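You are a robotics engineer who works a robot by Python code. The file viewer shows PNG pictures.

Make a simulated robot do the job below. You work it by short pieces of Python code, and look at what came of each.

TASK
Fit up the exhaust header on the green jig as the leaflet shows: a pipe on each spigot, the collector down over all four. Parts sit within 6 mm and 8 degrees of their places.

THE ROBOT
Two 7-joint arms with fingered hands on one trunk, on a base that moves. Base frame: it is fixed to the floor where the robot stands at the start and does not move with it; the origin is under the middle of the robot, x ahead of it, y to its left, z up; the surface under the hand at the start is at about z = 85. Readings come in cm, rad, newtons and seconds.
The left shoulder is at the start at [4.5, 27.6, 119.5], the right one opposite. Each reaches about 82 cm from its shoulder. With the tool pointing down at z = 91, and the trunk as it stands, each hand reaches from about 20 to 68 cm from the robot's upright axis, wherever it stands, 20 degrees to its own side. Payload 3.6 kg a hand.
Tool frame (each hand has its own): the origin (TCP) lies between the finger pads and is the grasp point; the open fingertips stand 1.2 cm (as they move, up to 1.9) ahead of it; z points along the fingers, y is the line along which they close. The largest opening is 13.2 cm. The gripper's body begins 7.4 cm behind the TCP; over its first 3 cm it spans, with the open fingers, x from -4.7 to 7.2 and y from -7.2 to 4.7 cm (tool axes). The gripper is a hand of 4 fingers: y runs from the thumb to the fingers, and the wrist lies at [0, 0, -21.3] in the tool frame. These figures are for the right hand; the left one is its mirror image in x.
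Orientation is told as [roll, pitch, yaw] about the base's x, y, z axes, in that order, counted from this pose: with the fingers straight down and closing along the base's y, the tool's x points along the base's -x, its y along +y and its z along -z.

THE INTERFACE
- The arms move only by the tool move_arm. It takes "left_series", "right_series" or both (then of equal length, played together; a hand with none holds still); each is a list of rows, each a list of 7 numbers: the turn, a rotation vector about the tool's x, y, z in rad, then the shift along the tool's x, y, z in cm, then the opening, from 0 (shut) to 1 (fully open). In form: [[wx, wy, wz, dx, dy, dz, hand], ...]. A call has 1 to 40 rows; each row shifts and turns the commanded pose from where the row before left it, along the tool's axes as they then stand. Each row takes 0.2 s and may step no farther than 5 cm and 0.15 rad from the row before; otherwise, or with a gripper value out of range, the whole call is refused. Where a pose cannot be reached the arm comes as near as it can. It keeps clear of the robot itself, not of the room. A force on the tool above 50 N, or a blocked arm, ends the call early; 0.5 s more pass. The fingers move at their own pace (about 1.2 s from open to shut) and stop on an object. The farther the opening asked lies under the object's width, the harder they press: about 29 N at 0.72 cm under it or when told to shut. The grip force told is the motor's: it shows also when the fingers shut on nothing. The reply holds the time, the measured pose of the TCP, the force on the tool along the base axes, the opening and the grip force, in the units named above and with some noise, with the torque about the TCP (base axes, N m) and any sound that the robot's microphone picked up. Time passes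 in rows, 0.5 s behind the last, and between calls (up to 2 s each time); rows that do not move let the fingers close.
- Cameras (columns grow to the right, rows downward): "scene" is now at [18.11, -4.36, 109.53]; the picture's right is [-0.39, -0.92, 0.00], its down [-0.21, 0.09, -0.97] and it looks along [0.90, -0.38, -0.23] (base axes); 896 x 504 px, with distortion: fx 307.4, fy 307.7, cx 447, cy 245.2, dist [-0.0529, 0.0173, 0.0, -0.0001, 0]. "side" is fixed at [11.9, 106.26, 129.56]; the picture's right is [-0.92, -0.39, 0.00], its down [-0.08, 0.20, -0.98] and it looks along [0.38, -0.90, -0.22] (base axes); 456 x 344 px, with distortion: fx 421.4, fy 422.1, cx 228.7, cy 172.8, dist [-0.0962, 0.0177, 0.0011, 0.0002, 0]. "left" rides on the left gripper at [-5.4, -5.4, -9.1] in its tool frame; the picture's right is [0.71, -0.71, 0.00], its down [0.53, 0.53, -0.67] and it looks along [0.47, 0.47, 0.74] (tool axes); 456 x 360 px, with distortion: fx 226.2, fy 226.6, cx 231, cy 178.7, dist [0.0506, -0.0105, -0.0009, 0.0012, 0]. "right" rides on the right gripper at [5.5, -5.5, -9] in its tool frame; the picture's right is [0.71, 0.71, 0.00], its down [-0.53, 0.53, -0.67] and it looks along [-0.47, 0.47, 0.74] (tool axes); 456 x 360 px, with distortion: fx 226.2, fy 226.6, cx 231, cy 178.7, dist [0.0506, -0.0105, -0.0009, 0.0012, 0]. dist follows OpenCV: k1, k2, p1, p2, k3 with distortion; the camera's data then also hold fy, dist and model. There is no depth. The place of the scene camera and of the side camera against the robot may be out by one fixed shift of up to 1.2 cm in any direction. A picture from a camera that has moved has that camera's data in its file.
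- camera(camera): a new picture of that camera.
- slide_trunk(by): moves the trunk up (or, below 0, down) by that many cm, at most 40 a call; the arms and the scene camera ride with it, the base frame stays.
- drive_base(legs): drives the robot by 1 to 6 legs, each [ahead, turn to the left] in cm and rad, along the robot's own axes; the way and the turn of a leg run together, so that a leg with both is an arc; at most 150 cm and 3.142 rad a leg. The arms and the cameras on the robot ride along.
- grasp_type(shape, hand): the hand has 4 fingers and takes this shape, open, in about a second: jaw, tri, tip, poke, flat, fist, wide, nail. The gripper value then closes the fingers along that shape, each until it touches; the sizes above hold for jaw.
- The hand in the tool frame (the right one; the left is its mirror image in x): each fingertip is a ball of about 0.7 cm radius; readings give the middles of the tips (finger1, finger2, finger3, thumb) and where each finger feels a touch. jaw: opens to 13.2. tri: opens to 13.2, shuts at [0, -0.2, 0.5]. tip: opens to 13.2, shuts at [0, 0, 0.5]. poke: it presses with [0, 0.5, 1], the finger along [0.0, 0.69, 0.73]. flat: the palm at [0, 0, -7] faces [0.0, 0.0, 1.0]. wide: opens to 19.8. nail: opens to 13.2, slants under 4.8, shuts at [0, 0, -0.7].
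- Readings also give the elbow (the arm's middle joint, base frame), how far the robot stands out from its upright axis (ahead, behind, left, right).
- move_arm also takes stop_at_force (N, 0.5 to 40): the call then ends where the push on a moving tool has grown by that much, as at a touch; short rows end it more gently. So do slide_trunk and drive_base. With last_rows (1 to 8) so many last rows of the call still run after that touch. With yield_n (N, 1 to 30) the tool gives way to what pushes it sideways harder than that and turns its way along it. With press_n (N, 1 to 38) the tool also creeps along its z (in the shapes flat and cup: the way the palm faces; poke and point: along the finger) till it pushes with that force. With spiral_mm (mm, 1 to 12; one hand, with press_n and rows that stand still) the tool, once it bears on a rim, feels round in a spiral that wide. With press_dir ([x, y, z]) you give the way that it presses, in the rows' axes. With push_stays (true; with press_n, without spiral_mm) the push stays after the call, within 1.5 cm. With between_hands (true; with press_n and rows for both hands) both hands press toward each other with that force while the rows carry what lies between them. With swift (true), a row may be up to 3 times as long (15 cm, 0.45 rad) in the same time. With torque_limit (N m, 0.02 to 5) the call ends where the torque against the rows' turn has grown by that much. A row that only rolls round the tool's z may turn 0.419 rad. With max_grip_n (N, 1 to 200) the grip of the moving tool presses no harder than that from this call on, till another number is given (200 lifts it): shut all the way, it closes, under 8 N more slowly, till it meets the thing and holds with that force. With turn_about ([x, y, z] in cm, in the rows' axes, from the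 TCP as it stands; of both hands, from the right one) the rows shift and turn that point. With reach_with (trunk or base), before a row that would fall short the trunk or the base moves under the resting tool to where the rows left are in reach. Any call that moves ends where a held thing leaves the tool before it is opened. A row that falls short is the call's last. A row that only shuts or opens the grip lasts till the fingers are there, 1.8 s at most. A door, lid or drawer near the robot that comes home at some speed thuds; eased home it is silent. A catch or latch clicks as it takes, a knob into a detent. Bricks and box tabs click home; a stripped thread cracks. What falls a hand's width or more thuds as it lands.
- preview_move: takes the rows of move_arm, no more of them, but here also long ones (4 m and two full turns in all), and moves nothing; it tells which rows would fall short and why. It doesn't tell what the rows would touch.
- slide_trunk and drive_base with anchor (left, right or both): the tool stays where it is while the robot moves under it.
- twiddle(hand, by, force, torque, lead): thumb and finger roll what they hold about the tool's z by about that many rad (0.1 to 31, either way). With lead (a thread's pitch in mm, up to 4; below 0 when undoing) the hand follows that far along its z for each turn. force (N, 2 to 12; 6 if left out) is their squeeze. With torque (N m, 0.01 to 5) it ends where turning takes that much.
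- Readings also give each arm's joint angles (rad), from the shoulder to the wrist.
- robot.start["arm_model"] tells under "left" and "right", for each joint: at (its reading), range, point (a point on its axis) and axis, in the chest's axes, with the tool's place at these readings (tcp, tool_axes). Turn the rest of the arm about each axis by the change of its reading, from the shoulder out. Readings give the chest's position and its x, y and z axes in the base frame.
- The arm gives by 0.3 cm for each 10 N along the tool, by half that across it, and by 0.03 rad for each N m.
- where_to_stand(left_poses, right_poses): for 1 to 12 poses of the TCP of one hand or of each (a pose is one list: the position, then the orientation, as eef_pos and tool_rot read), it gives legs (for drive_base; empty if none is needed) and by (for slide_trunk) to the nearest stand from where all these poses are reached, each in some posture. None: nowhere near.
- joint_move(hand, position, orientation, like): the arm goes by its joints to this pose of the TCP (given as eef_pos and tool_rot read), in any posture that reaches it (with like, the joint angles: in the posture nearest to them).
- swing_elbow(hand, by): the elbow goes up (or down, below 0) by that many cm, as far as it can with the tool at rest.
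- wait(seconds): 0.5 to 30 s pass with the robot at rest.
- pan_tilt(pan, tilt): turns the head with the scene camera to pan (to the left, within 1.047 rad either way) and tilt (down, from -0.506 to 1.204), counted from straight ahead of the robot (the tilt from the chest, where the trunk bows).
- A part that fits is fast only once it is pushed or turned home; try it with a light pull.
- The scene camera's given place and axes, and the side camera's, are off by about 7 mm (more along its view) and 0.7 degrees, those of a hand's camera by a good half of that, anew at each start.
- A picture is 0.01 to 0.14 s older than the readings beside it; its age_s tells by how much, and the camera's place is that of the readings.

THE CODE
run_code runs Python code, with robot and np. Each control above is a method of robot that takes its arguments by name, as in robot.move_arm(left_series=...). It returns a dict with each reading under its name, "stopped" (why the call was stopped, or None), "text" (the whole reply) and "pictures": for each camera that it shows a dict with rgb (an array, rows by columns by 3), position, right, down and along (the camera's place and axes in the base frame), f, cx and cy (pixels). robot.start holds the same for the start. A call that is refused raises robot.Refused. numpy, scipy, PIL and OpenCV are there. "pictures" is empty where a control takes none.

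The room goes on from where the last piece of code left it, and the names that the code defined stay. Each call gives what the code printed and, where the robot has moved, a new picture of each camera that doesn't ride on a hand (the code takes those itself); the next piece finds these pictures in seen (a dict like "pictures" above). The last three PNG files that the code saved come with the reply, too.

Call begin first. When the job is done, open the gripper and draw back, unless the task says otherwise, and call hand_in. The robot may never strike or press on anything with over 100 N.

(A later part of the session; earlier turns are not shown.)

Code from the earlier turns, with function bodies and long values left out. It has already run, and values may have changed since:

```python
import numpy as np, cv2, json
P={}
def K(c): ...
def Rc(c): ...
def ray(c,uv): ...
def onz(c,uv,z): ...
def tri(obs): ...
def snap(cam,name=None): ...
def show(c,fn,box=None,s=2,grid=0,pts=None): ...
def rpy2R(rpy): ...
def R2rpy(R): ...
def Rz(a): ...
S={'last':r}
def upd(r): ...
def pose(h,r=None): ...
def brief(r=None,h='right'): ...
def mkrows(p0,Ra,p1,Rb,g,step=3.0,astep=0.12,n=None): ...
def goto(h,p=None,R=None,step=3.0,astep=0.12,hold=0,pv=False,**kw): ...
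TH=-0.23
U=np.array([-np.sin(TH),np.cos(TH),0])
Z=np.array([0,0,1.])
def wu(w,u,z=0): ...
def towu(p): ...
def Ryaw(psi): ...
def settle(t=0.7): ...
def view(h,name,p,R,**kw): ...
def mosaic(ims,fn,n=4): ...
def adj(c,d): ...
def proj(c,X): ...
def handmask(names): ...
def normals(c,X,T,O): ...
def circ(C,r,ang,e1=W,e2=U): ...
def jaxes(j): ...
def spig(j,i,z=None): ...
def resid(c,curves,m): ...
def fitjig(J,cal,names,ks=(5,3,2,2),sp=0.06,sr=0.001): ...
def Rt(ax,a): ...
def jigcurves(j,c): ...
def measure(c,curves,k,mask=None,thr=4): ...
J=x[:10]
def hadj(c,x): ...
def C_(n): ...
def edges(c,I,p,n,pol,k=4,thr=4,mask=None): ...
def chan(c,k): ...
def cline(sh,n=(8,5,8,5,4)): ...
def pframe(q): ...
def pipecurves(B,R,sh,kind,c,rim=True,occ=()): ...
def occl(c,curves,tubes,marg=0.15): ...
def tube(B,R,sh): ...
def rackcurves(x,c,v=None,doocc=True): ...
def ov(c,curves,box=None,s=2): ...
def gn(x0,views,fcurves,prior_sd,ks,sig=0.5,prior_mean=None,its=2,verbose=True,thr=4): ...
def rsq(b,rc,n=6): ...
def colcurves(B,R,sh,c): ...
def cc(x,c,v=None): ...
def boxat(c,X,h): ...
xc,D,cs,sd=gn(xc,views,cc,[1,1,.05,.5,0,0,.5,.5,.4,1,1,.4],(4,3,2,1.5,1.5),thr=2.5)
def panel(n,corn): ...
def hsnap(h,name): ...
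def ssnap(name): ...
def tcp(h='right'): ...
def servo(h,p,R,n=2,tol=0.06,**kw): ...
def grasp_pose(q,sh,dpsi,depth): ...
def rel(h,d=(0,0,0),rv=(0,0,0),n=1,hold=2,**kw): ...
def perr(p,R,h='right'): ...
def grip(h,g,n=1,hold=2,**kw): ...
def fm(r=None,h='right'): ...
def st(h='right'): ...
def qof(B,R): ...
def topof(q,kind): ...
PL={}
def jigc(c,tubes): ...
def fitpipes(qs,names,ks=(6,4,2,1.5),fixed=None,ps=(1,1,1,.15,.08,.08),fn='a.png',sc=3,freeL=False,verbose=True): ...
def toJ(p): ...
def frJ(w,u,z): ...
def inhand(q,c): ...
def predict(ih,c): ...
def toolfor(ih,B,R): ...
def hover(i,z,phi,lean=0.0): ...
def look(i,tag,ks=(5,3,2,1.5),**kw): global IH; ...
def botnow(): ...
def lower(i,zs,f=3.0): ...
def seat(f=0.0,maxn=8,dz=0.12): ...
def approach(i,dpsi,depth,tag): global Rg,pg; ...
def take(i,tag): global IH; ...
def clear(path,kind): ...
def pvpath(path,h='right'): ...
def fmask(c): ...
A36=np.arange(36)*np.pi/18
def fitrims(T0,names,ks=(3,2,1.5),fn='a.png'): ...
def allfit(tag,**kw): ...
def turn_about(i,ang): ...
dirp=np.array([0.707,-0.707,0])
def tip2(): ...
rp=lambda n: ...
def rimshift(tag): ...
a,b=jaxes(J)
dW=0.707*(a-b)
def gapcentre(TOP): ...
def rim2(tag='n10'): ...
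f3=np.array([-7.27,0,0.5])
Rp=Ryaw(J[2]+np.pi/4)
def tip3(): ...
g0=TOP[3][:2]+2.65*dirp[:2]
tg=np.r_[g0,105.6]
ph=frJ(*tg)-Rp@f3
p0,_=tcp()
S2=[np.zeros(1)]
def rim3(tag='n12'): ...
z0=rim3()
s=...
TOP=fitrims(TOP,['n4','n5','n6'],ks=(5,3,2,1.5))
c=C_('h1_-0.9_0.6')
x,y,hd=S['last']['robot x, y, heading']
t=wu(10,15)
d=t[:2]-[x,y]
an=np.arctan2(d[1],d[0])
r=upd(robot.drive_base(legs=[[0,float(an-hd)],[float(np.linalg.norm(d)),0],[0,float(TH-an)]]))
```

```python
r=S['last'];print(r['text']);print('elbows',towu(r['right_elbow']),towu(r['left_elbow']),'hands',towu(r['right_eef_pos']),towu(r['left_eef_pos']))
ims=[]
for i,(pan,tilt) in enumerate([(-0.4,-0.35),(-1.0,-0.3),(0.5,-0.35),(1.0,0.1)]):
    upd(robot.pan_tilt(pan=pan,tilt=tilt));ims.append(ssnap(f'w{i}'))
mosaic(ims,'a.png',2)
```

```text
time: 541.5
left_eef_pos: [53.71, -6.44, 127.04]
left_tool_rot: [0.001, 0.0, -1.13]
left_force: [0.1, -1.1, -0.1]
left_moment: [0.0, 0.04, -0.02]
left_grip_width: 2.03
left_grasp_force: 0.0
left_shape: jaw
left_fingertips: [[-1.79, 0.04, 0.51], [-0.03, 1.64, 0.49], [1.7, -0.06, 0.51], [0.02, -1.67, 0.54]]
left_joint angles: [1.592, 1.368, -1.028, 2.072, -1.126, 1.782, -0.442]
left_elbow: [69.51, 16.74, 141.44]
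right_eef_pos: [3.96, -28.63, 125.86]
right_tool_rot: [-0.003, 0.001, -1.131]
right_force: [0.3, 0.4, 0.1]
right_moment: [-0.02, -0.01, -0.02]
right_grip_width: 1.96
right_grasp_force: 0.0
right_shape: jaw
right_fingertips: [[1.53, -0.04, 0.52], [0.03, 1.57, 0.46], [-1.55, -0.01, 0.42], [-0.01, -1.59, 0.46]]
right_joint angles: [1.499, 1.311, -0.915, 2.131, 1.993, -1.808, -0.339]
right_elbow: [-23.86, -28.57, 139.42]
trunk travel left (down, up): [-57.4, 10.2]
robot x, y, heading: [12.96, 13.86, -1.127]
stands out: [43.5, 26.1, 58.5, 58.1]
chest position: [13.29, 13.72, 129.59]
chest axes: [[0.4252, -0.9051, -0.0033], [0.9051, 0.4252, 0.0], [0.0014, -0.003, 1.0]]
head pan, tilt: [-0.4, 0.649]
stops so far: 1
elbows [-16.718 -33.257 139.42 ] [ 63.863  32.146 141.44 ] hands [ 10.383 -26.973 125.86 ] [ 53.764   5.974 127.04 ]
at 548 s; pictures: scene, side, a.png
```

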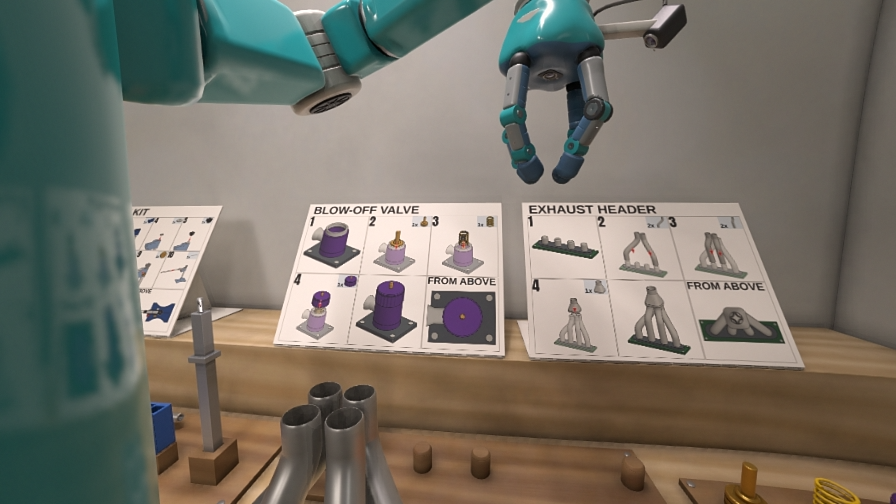

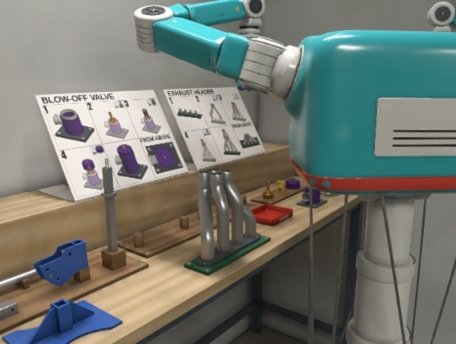

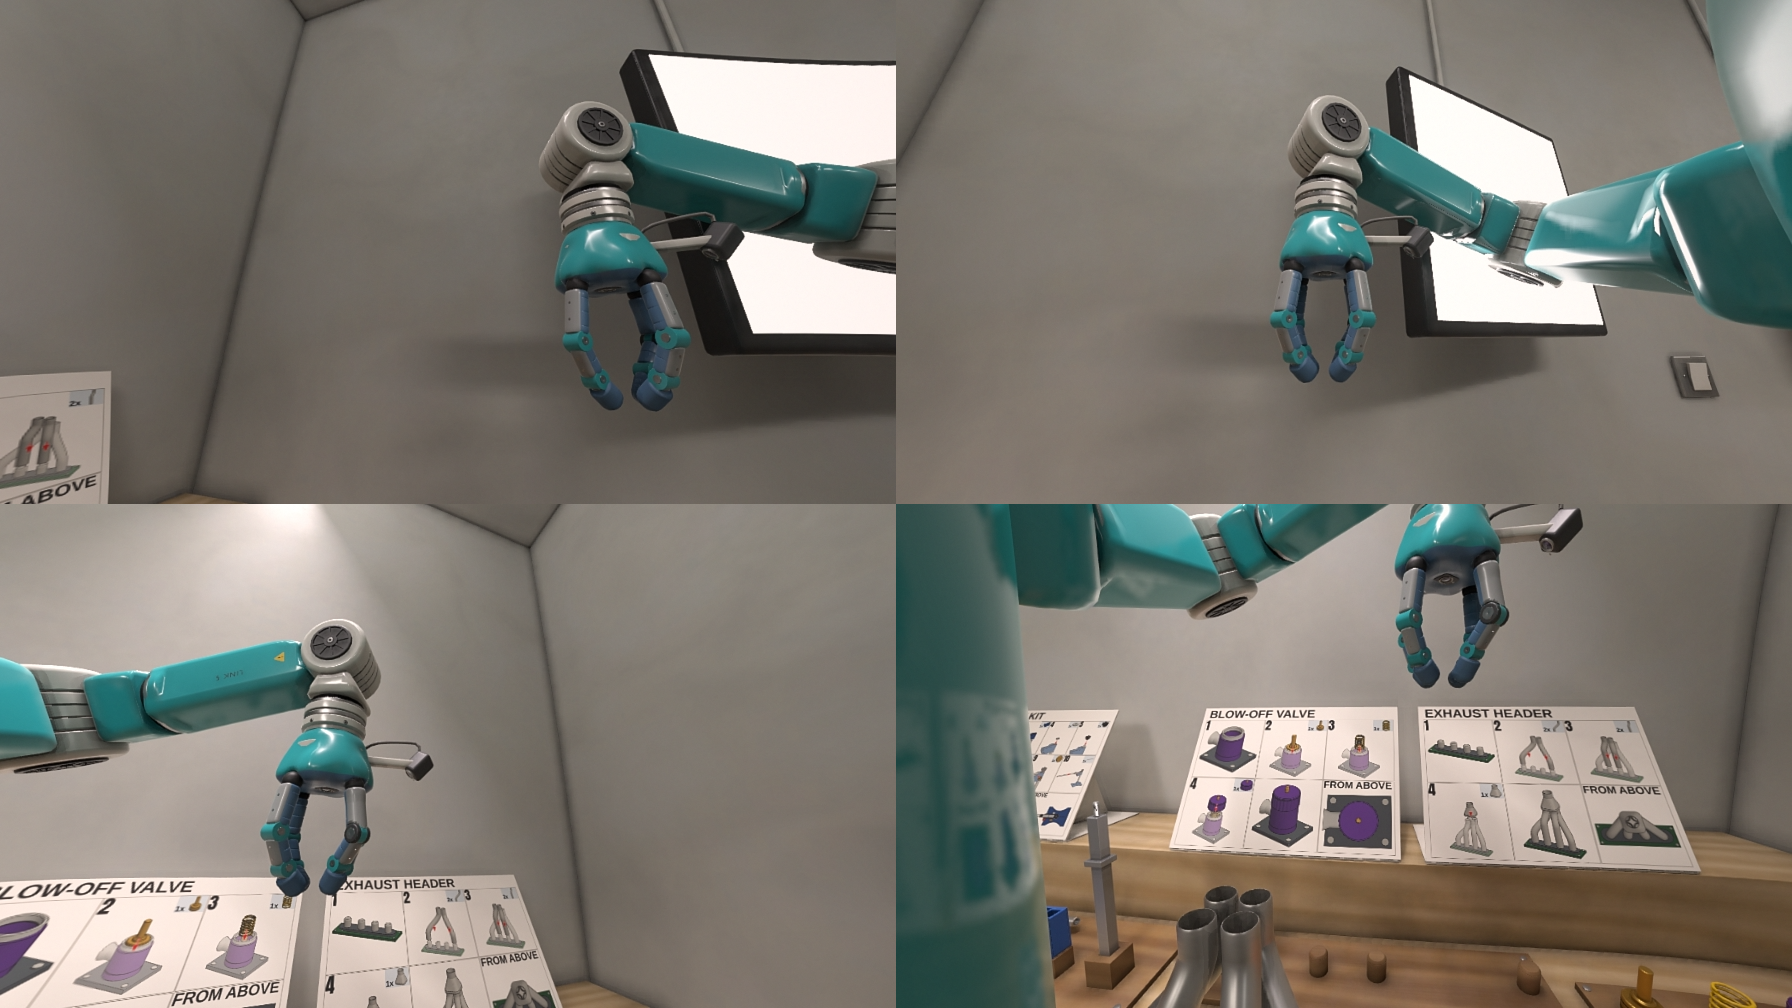

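```python
def onu(c,uv,u):
    d=ray(c,uv)[0];t=(u-c['position']@U)/(d@U);return towu(c['position']+d*t)
c=C_('w0');print('back edge',onu(c,(705,352),-62.5))
for u_ in(-56,-52,-48):print(u_,onu(c,(735,350),u_),onu(c,(632,50),u_),onu(C_('w1'),(710,334),u_))
x,y,hd=S['last']['robot x, y, heading']
def rob(f,l,z):
    x,y,hd=S['last']['robot x, y, heading'];return np.array([x,y,0])+Rz(hd)@[f,l,z]
r=goto('right',rob(44,-10,116),rpy2R([0,0,hd]),step=2);e=np.array(r['right_elbow']);print(towu(e),np.hypot(e[0]-x,e[1]-y),r['right_joint angles'],r['stands out'])
r=upd(robot.swing_elbow(hand='right',by=-12));e=np.array(r['right_elbow']);print(towu(e),np.hypot(e[0]-x,e[1]-y),r['right_joint angles'],r['stands out'],r['stopped'])
```

```text
back edge [-10.974 -62.5   128.442]
-56 [-12.04  -56.    128.586] [-10.763 -56.    192.175] [-49.78  -56.    128.297]
-52 [ -9.957 -52.    128.543] [ -8.771 -52.    187.631] [-45.3   -52.    128.234]
-48 [ -7.874 -48.    128.499] [ -6.778 -48.    183.087] [-40.82  -48.    128.171]
STOPPED stopped in row 4 (right hand): the arm was blocked; the commanded pose is now the measured one
[-13.333 -34.293 138.56 ] 55.6260883039604 [1.501, 1.19, -0.96, 2.114, 1.929, -1.778, -0.258] [42.9, 25.9, 58.5, 55.9]
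[-13.099 -34.197 138.03 ] 55.442844443625006 [1.489, 1.187, -0.939, 2.117, 1.922, -1.792, -0.253] [42.9, 25.9, 58.7, 55.8] stopped (right hand): the arm was blocked; the commanded pose is now the measured one
at 550 s; pictures: scene, side
```

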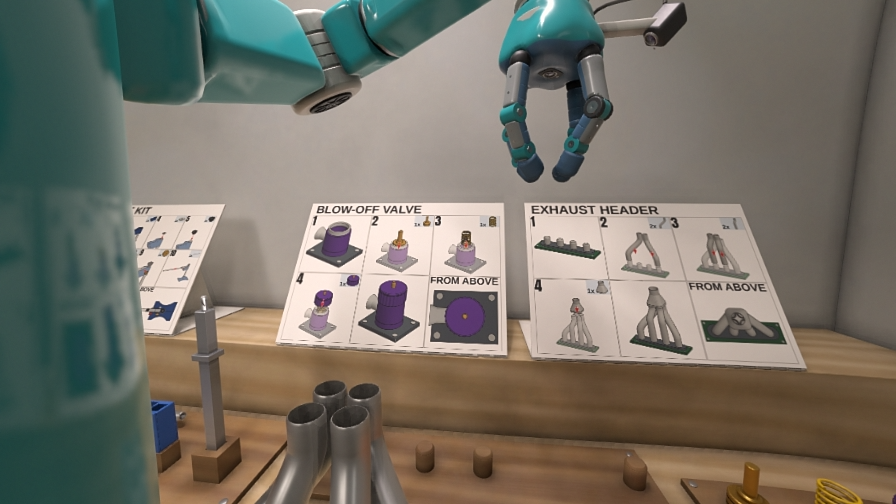

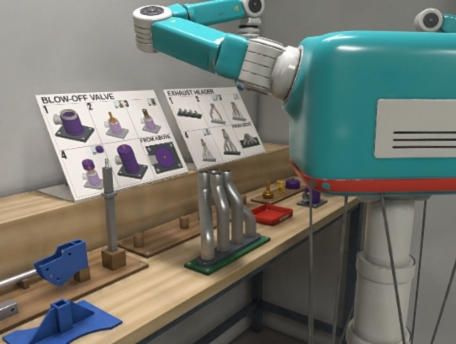

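```python
print(S['last']['text'])
ims=[]
for i,(pan,tilt) in enumerate([(-1.0,-0.3),(-0.5,-0.3)]):
    upd(robot.pan_tilt(pan=pan,tilt=tilt));ims.append(ssnap(f'w{i+4}'))
show(P['w4'],'a.png',(380,40,780,400),4,grid=50);show(P['w1'],'b.png',(380,40,780,400),4,grid=50)
show(hsnap('right','w6'),'c.png')
```

```text
time: 550.0
left_eef_pos: [53.75, -5.88, 126.99]
left_tool_rot: [-0.003, -0.003, -1.133]
left_force: [0.0, 0.2, -0.4]
left_moment: [-0.02, 0.0, 0.02]
left_grip_width: 2.03
left_grasp_force: 0.0
left_shape: jaw
left_fingertips: [[-1.79, 0.04, 0.51], [-0.03, 1.64, 0.49], [1.7, -0.06, 0.51], [0.02, -1.67, 0.54]]
left_joint angles: [1.593, 1.37, -1.026, 2.072, -1.124, 1.784, -0.443]
left_elbow: [69.24, 17.0, 140.8]
right_eef_pos: [7.25, -27.73, 123.99]
right_tool_rot: [-0.008, -0.005, -1.137]
right_force: [0.0, -0.5, 0.5]
right_moment: [-0.02, 0.01, -0.01]
right_grip_width: 1.96
right_grasp_force: 0.0
right_shape: jaw
right_fingertips: [[1.53, -0.04, 0.52], [0.03, 1.57, 0.46], [-1.55, -0.01, 0.42], [-0.01, -1.59, 0.46]]
right_joint angles: [1.489, 1.187, -0.939, 2.117, 1.922, -1.792, -0.253]
right_elbow: [-20.55, -30.31, 138.03]
right hand out of reach, approached as far as the arm can: row 1
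the right forearm leant on something, up to 29 N
trunk travel left (down, up): [-57.3, 10.3]
robot x, y, heading: [12.96, 13.86, -1.128]
stands out: [42.9, 25.9, 58.7, 55.8]
chest position: [13.24, 14.28, 129.53]
chest axes: [[0.4242, -0.9056, 0.0009], [0.9056, 0.4242, -0.0017], [0.0011, 0.0016, 1.0]]
head pan, tilt: [0.998, 0.099]
stops so far: 3
stopped (right hand): the arm was blocked; the commanded pose is now the measured one
at 553 s; pictures: scene, side, a.png, b.png, c.png
```

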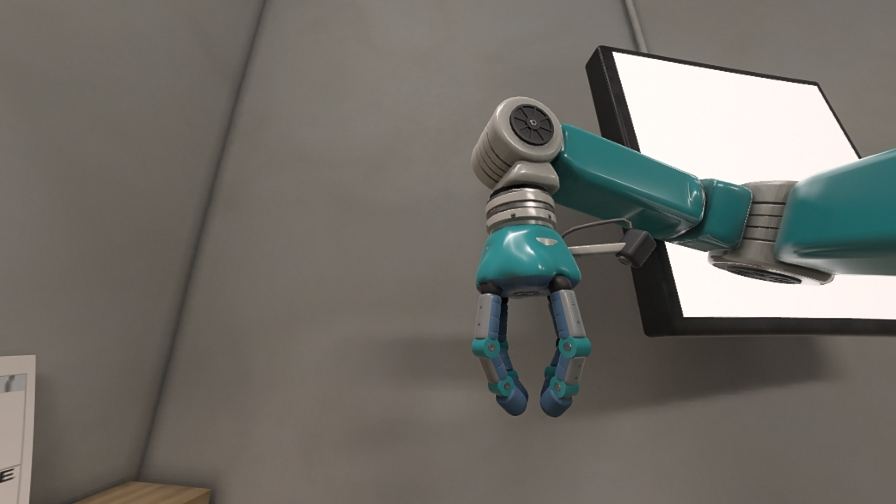

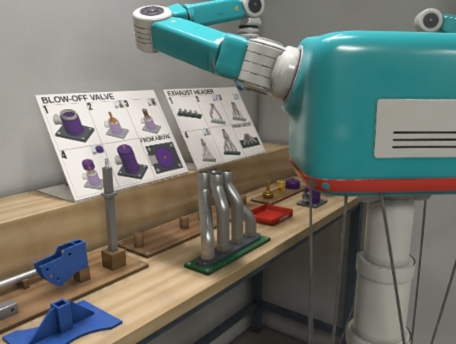

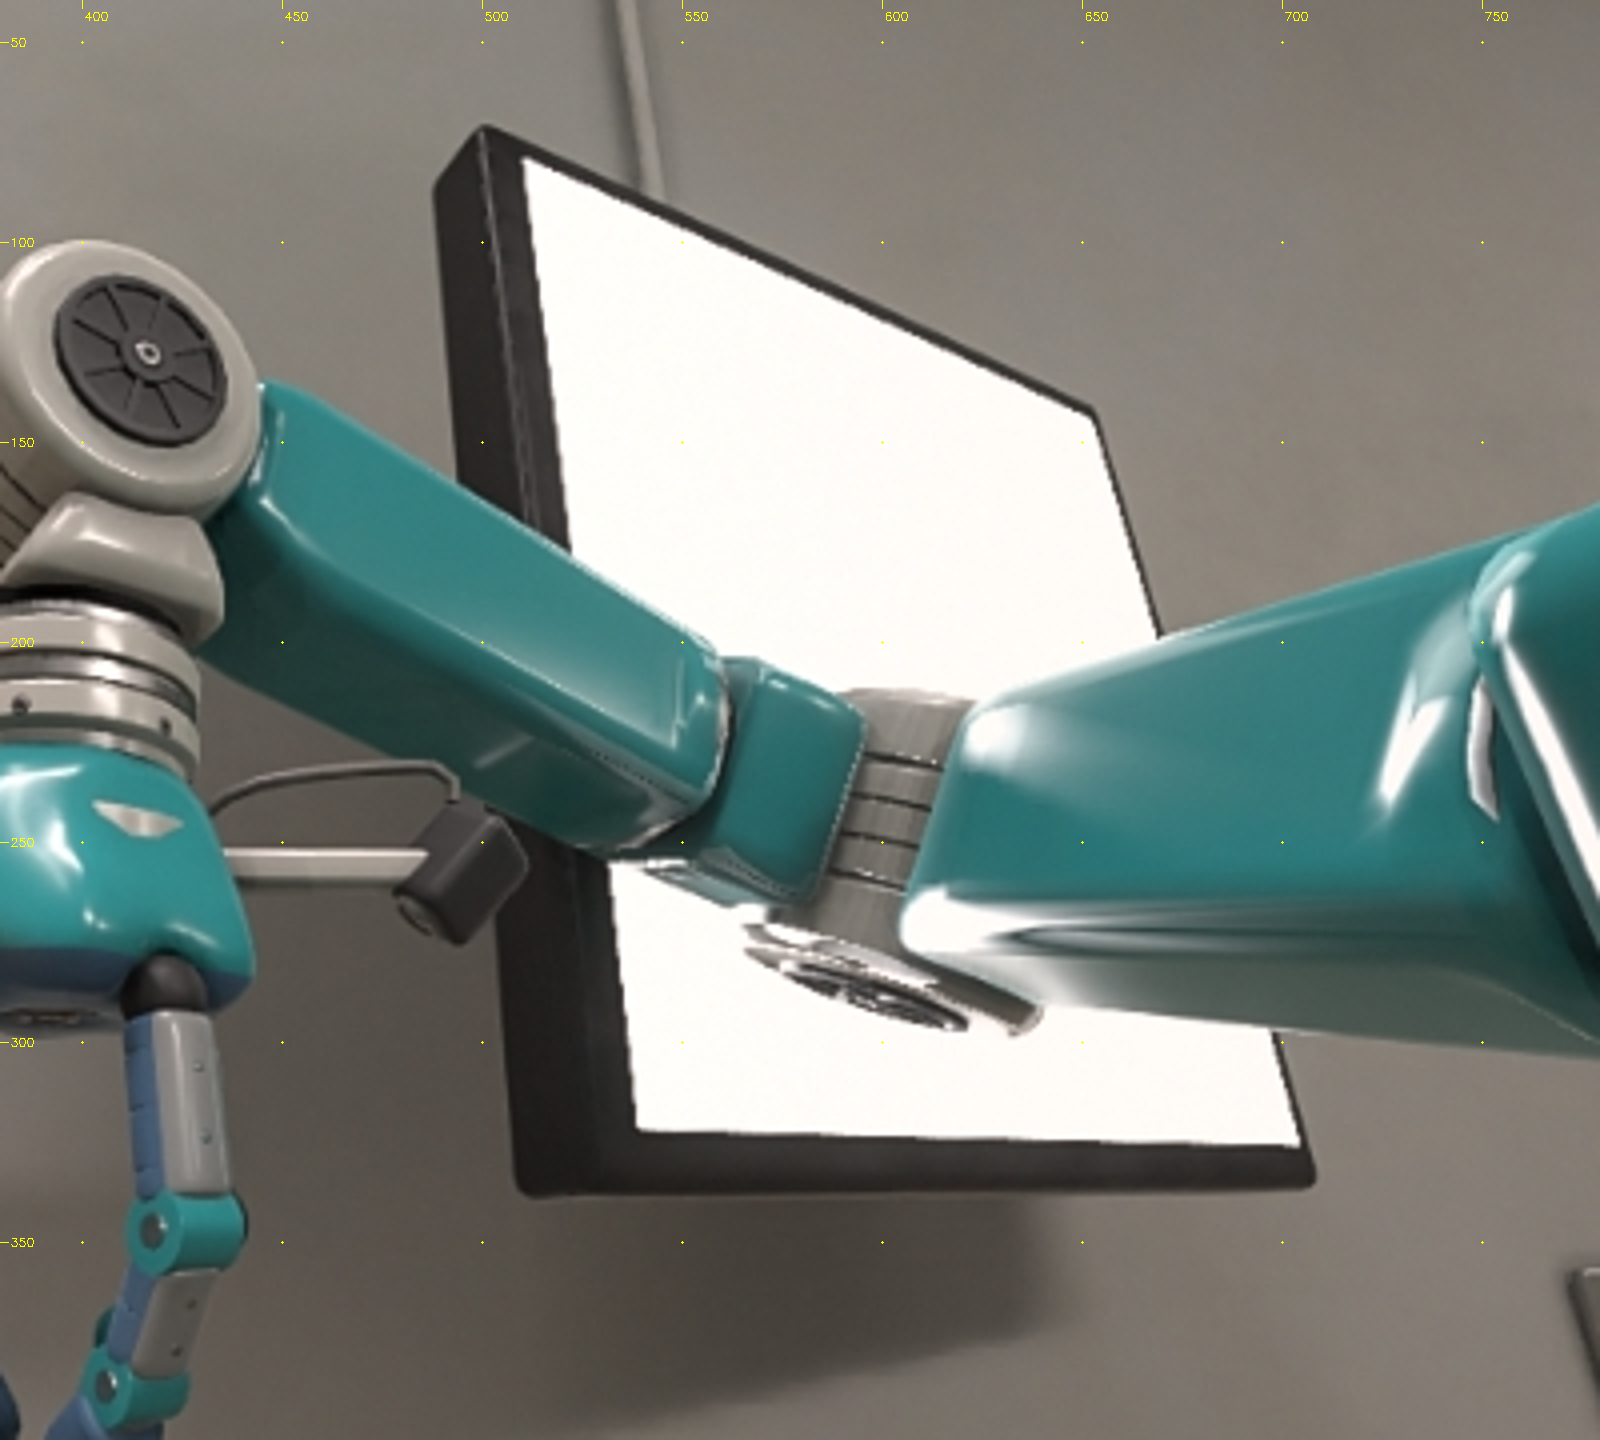

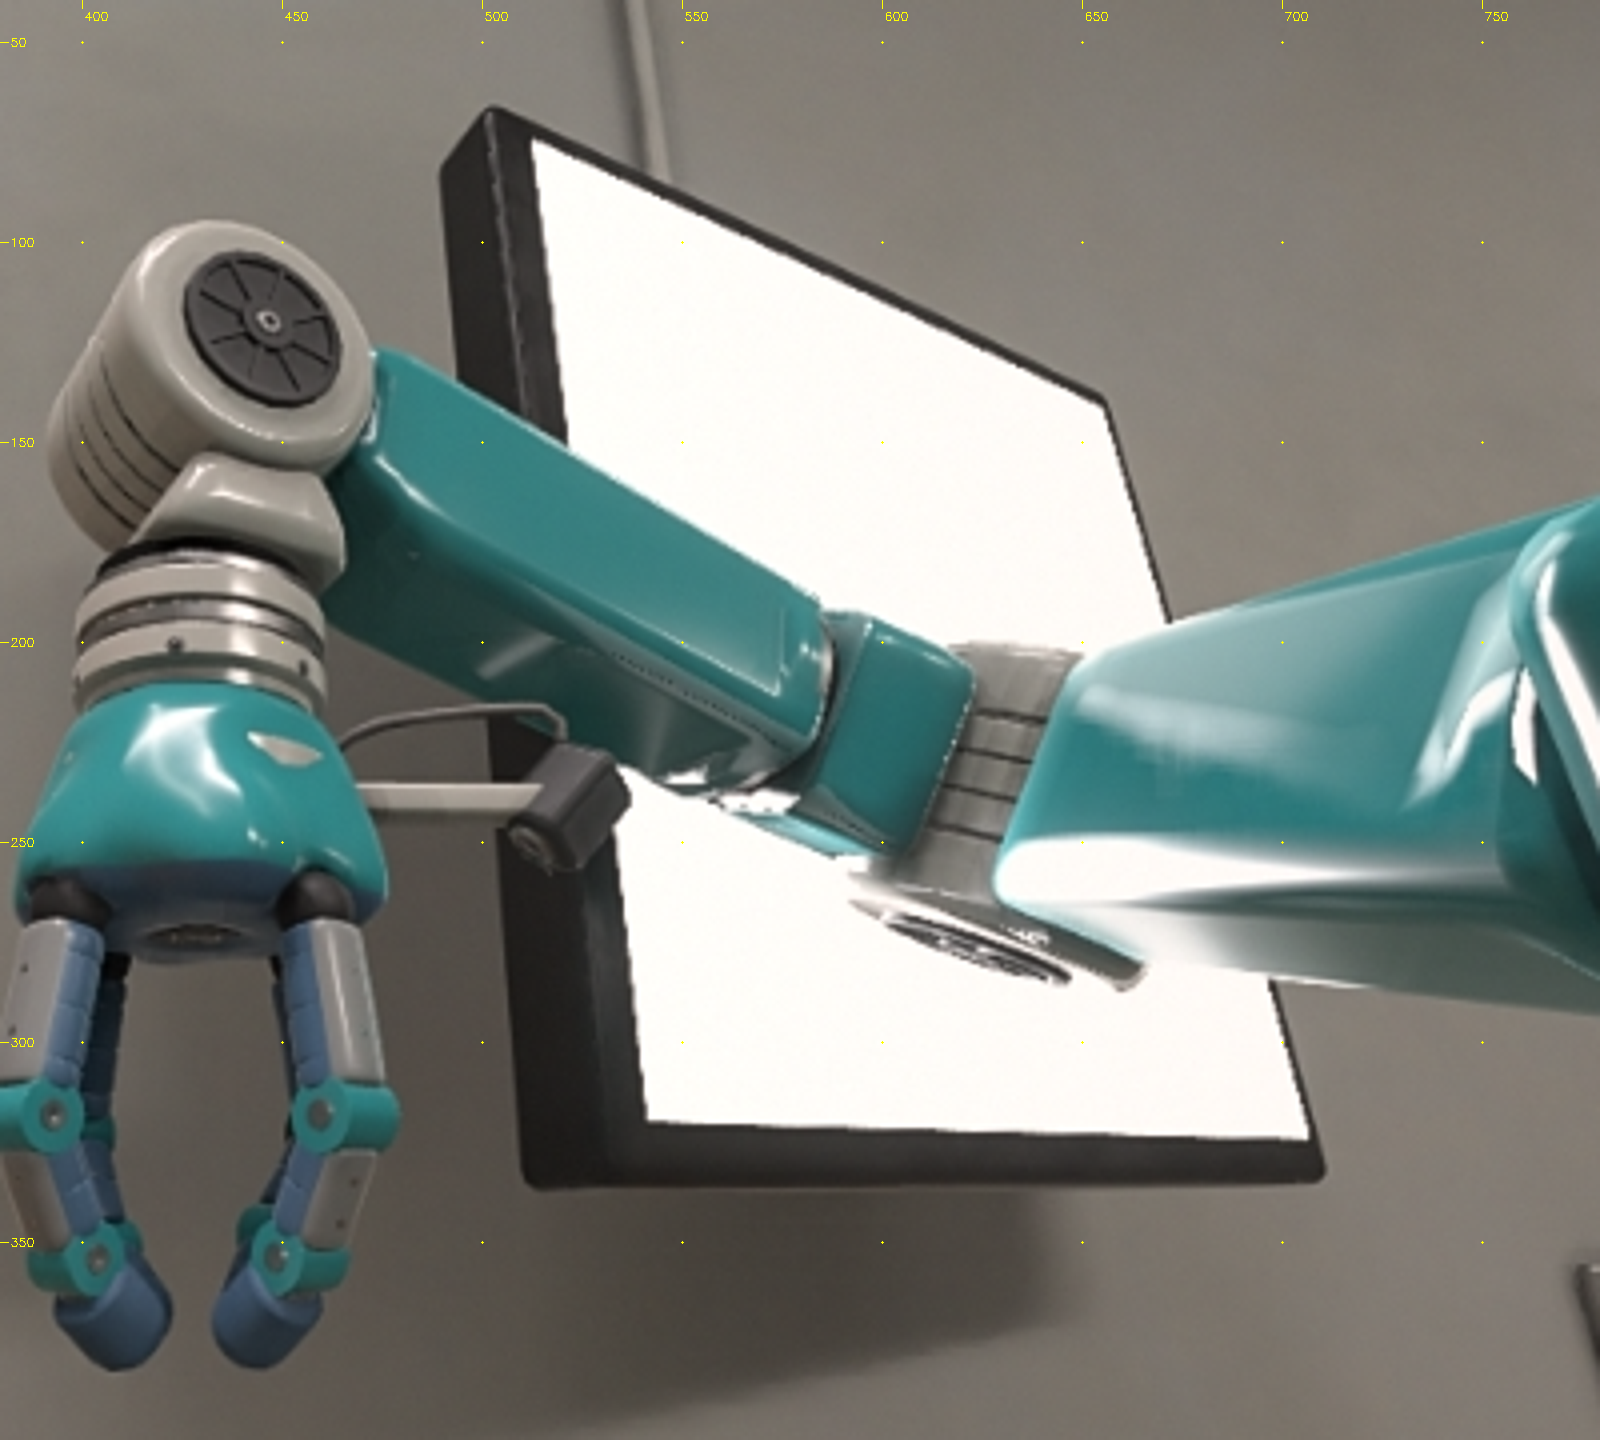

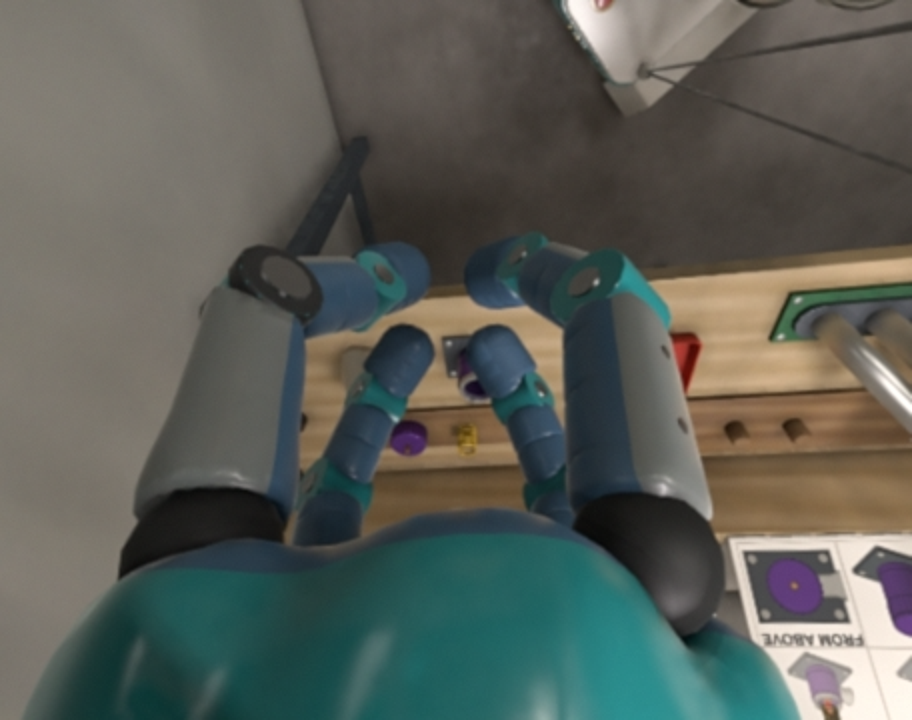

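```python
r=upd(robot.drive_base(legs=[[-16,0]]));print(r['text'])
print(towu([*r['robot x, y, heading'][:2],0]),'elbow',towu(r['right_elbow']))
upd(robot.pan_tilt(pan=-1.0,tilt=-0.3));ssnap('w7');show(P['w7'],'a.png',(330,40,780,400),3,grid=50);
```

```text
time: 555.5
left_eef_pos: [47.03, 7.91, 126.84]
left_tool_rot: [0.0, 0.002, -1.129]
left_force: [0.4, -0.3, -0.5]
left_moment: [0.03, 0.01, 0.02]
left_grip_width: 2.03
left_grasp_force: 0.1
left_shape: jaw
left_fingertips: [[-1.79, 0.04, 0.51], [-0.03, 1.64, 0.49], [1.7, -0.06, 0.51], [0.02, -1.67, 0.54]]
left_joint angles: [1.592, 1.37, -1.026, 2.072, -1.126, 1.784, -0.443]
left_elbow: [62.7, 31.38, 140.92]
right_eef_pos: [0.74, -13.92, 123.73]
right_tool_rot: [-0.004, -0.002, -1.132]
right_force: [-0.1, -0.1, -0.6]
right_moment: [0.01, 0.01, -0.03]
right_grip_width: 1.96
right_grasp_force: 0.0
right_shape: jaw
right_fingertips: [[1.53, -0.04, 0.52], [0.03, 1.57, 0.46], [-1.55, -0.01, 0.42], [-0.01, -1.59, 0.46]]
right_joint angles: [1.487, 1.187, -0.939, 2.119, 1.922, -1.791, -0.253]
right_elbow: [-27.41, -15.96, 138.07]
the right forearm leant on something, up to 25 N
trunk travel left (down, up): [-57.3, 10.3]
robot x, y, heading: [6.3, 28.16, -1.122]
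stands out: [43.6, 25.0, 58.5, 56.0]
chest position: [6.69, 28.06, 129.48]
chest axes: [[0.4268, -0.9043, -0.0044], [0.9043, 0.4268, 0.0], [0.0019, -0.004, 1.0]]
head pan, tilt: [-0.499, -0.302]
stops so far: 3
[-0.286 28.855  0.   ] elbow [-23.05  -21.789 138.07 ]
at 557 s; pictures: scene, side, a.png
```

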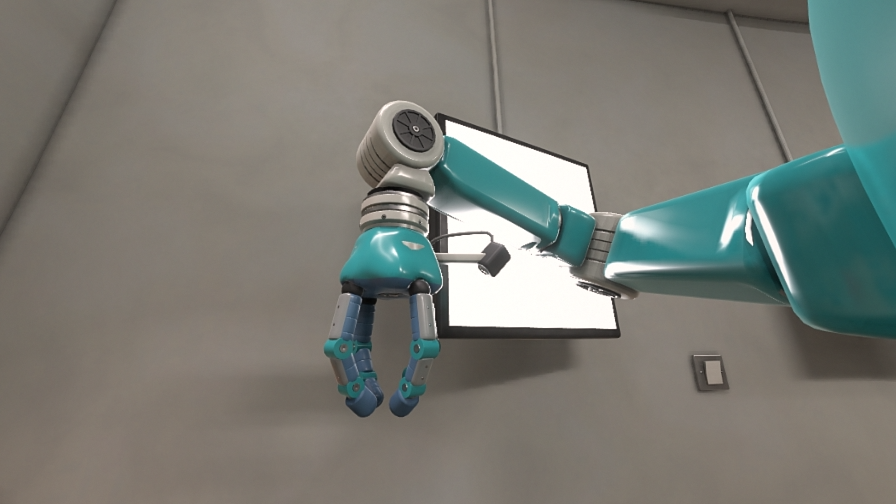

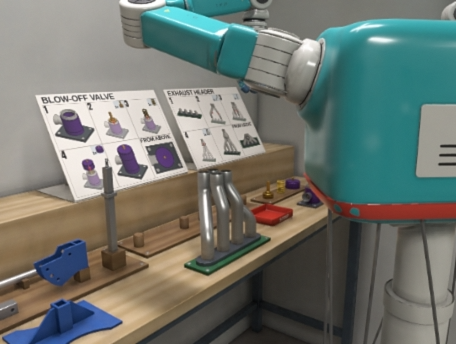

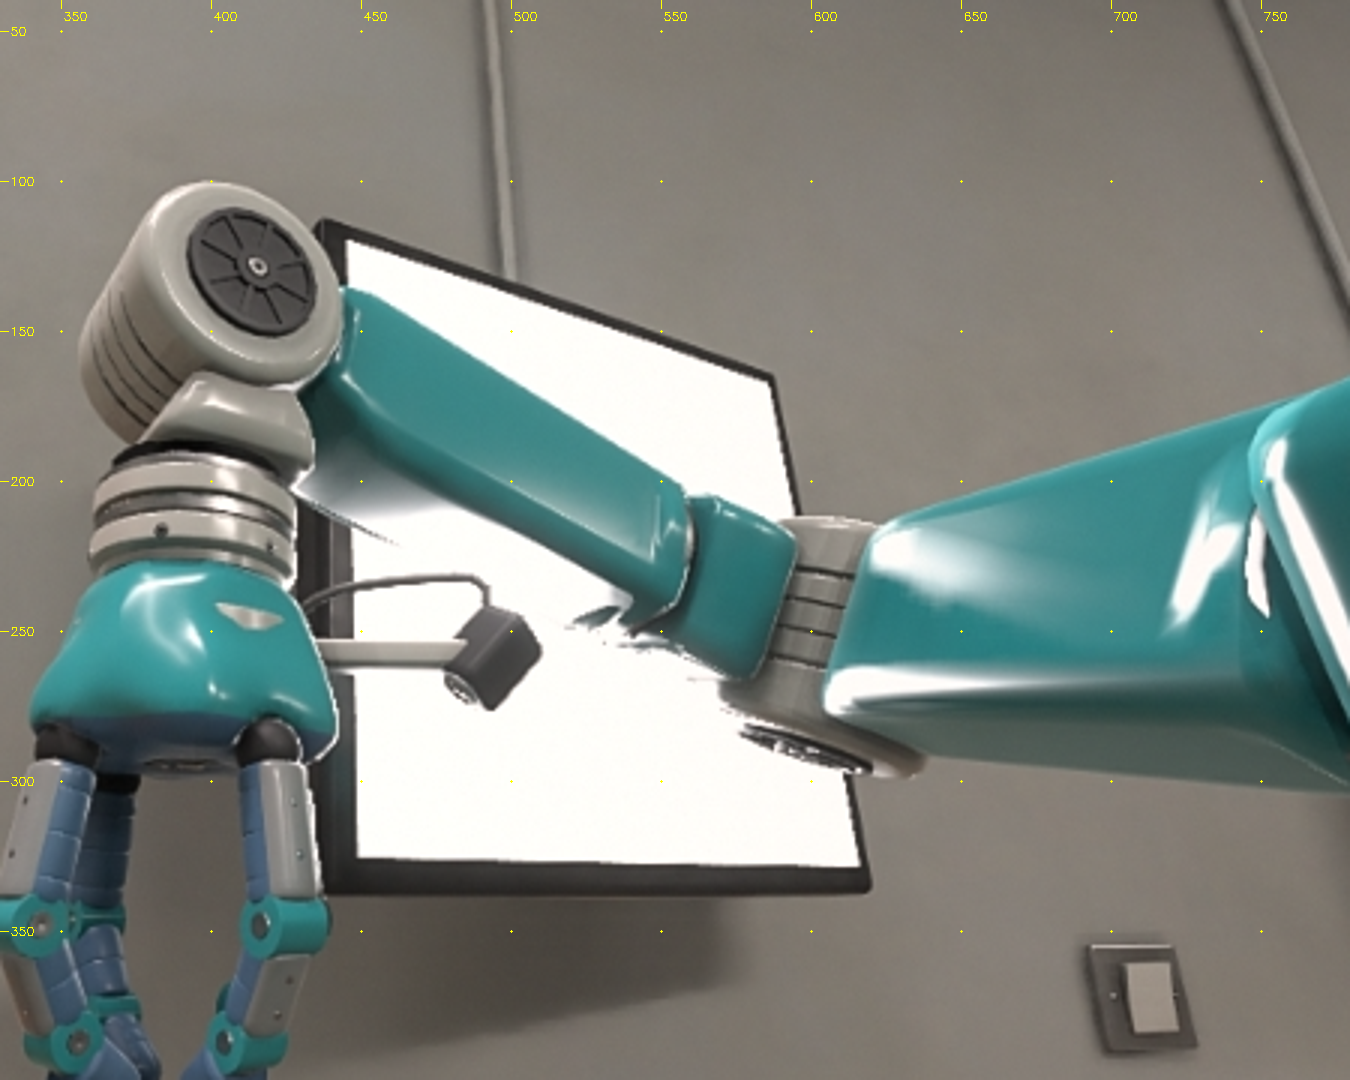

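```python
r=settle(0.5);print([l for l in r['text'].split('\n') if 'lean' in l or 'stop' in l])
for a_,b_ in [((510,79),(445,120)),((538,322),(448,326)),((704,326),(616,329)),((652,144),(586,166))]:
    X,e=tri([(C_('w4'),a_),(C_('w7'),b_)]);print(towu(X),np.abs(e).max())
X,e=tri([(C_('w1'),(535,10)),(C_('w7'),(492,30))]);print('conduit',towu(X),np.abs(e).max())
X,e=tri([(C_('w1'),(800,377)),(C_('w7'),(712,372))]);print('switch',towu(X),np.abs(e).max())
```

```text
['stops so far: 3']
[ -3.448 -37.627 169.883] 0.2
[ -3.718 -36.593 129.918] 0.3
[-42.12  -49.413 129.841] 0.3
[-42.427 -51.094 170.902] 0.4
conduit [-24.162 -62.881 229.72 ] 6.7
switch [-77.312 -61.669 118.897] 0.7
at 557 s; pictures: scene, side
```

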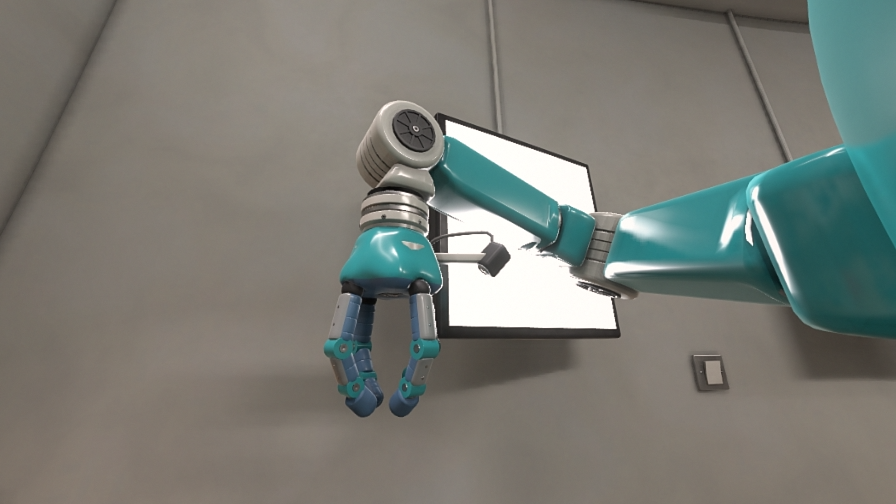

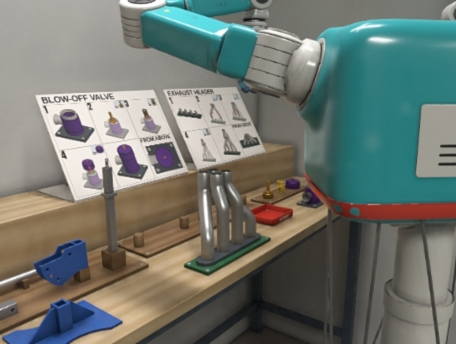

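```python
PAN=np.array([[-1,-35.5],[-44,-49.5]])
def pdist(p):
    q=towu(p)[:2];d=PAN[1]-PAN[0];s=np.clip((q-PAN[0])@d/(d@d),0,1);return round(float(np.linalg.norm(q-PAN[0]-s*d)),1)
def chk(r):
    x,y,hd=r['robot x, y, heading'];e=np.array(r['right_elbow'])
    print('base',towu([x,y,0])[:2],round(hd-TH,3),'elbow',towu(e),'rad',round(float(np.hypot(e[0]-x,e[1]-y)),1),'to panel',pdist(e),'hand',towu(r['right_eef_pos']))
    if r['stopped'] or 'leant' in r['text']: raise RuntimeError(str(r['stopped'])+str([l for l in r['text'].split('\n') if 'leant' in l]))
    return r
def drive(d,a): return chk(upd(robot.drive_base(legs=[[float(d),float(a)]])))
drive(-6,0)
hd=S['last']['robot x, y, heading'][2]
chk(goto('right',rob(52,-14,123),rpy2R([0,0,hd]),step=2))
x,y,hd=S['last']['robot x, y, heading'];print('axis to panel',pdist([x,y,0]))
e=np.array(S['last']['right_elbow'])
if pdist([x,y,0])-np.hypot(e[0]-x,e[1]-y)>14:
    drive(0,TH-hd)
upd(robot.pan_tilt(pan=0,tilt=0.6));
```

```text
base [-3.733 33.224] -0.897 elbow [-26.503 -17.349 138.02 ] rad 55.5 to panel 25.2 hand [  0.258  -8.69  123.67 ]
base [-3.733 33.224] -0.897 elbow [-10.587 -14.66  138.   ] rad 48.4 to panel 22.8 hand [ 17.744 -16.129 122.95 ]
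axis to panel 68.8
base [-4.036 29.476] -0.008 elbow [ 29.748  -6.335 137.98 ] rad 49.2 to panel 42.4 hand [ 48.141  14.856 123.08 ]
at 566 s; pictures: scene, side
```

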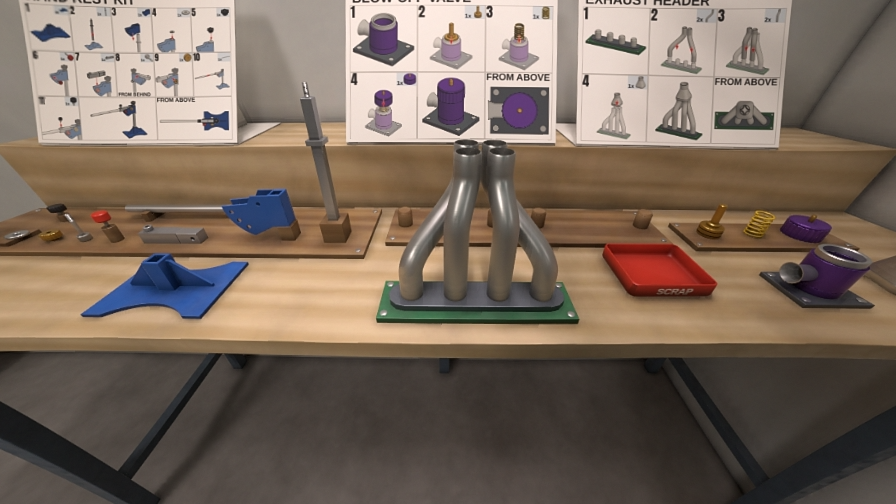

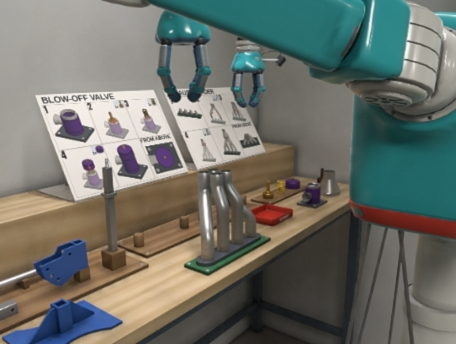

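```python
ssnap('front0')
drive(0,-0.58)
drive(20,0)
hd=S['last']['robot x, y, heading'][2];drive(0,TH-hd)
upd(robot.pan_tilt(pan=-0.8,tilt=0.5));
```

```text
base [-2.976 31.573] -0.587 elbow [  5.565 -16.66  137.86 ] rad 49.0 to panel 20.0 hand [ 33.217  -9.045 122.97 ]
base [14.477 19.976] -0.581 elbow [ 23.296 -28.346 138.07 ] rad 49.1 to panel 25.3 hand [ 50.365 -20.477 123.   ]
base [13.74  16.764] 0.011 elbow [ 48.146 -18.152 138.01 ] rad 49.0 to panel 52.1 hand [ 66.588   3.359 122.94 ]
at 575 s; pictures: scene, side
```

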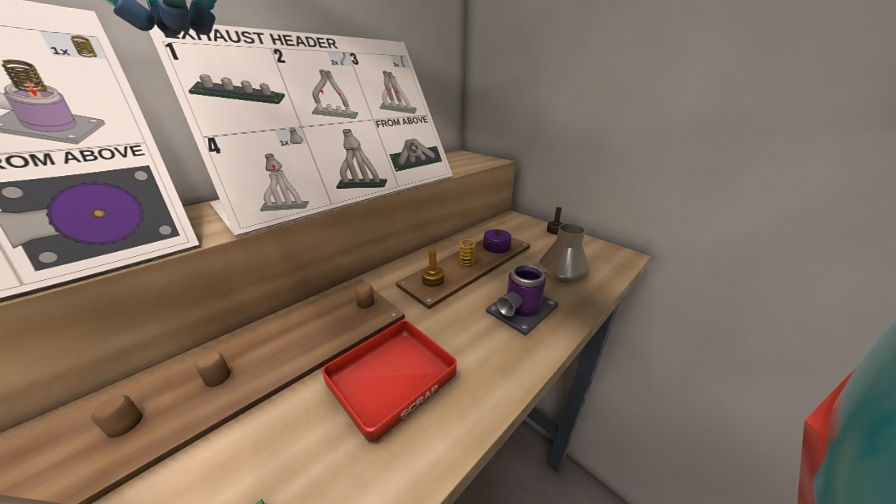

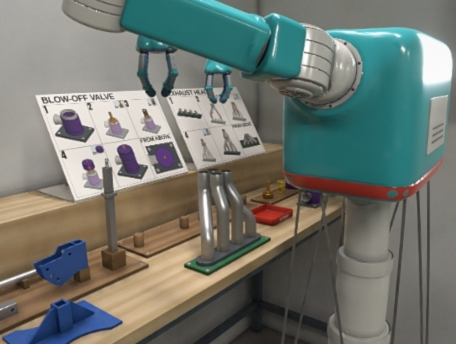

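```python
ssnap('k0s')
chk(goto('right',wu(60,-15,116),Ryaw(-0.5),step=2.5))
chk(goto('right',wu(54,-32,110),Ryaw(-1.2),step=2.5))
ims=[]
for i,(w_,u_,z_,psi) in enumerate([(49,-44,106,-2.2),(51,-43,106,-1.0),(50,-41.5,106,0.3)]):
    chk(goto('right',wu(w_,u_,z_),Ryaw(psi),step=2.5));settle();ims.append(hsnap('right',f'k{i+1}'))
mosaic([ov(C_(f'k{i+1}'),cc(xc,C_(f'k{i+1}')),(130,0,330,150),3) for i in range(3)],'a.png',3)
```

```text
base [13.74  16.764] 0.011 elbow [ 38.991 -34.582 135.11 ] rad 57.2 to panel 40.0 hand [ 60.057 -14.808 116.02 ]
base [13.74  16.764] 0.011 elbow [ 26.914 -40.686 136.3  ] rad 58.9 to panel 28.4 hand [ 53.853 -32.129 110.11 ]
base [13.74  16.764] 0.011 elbow [ 22.023 -41.379 137.76 ] rad 58.7 to panel 23.8 hand [ 49.222 -43.935 106.23 ]
base [13.74  16.764] 0.011 elbow [ 23.899 -41.361 136.78 ] rad 59.0 to panel 25.6 hand [ 51.02  -43.104 105.66 ]
base [13.74  16.764] 0.011 elbow [ 22.874 -41.457 137.03 ] rad 58.9 to panel 24.6 hand [ 49.961 -41.298 106.09 ]
at 589 s; pictures: scene, side, a.png
```

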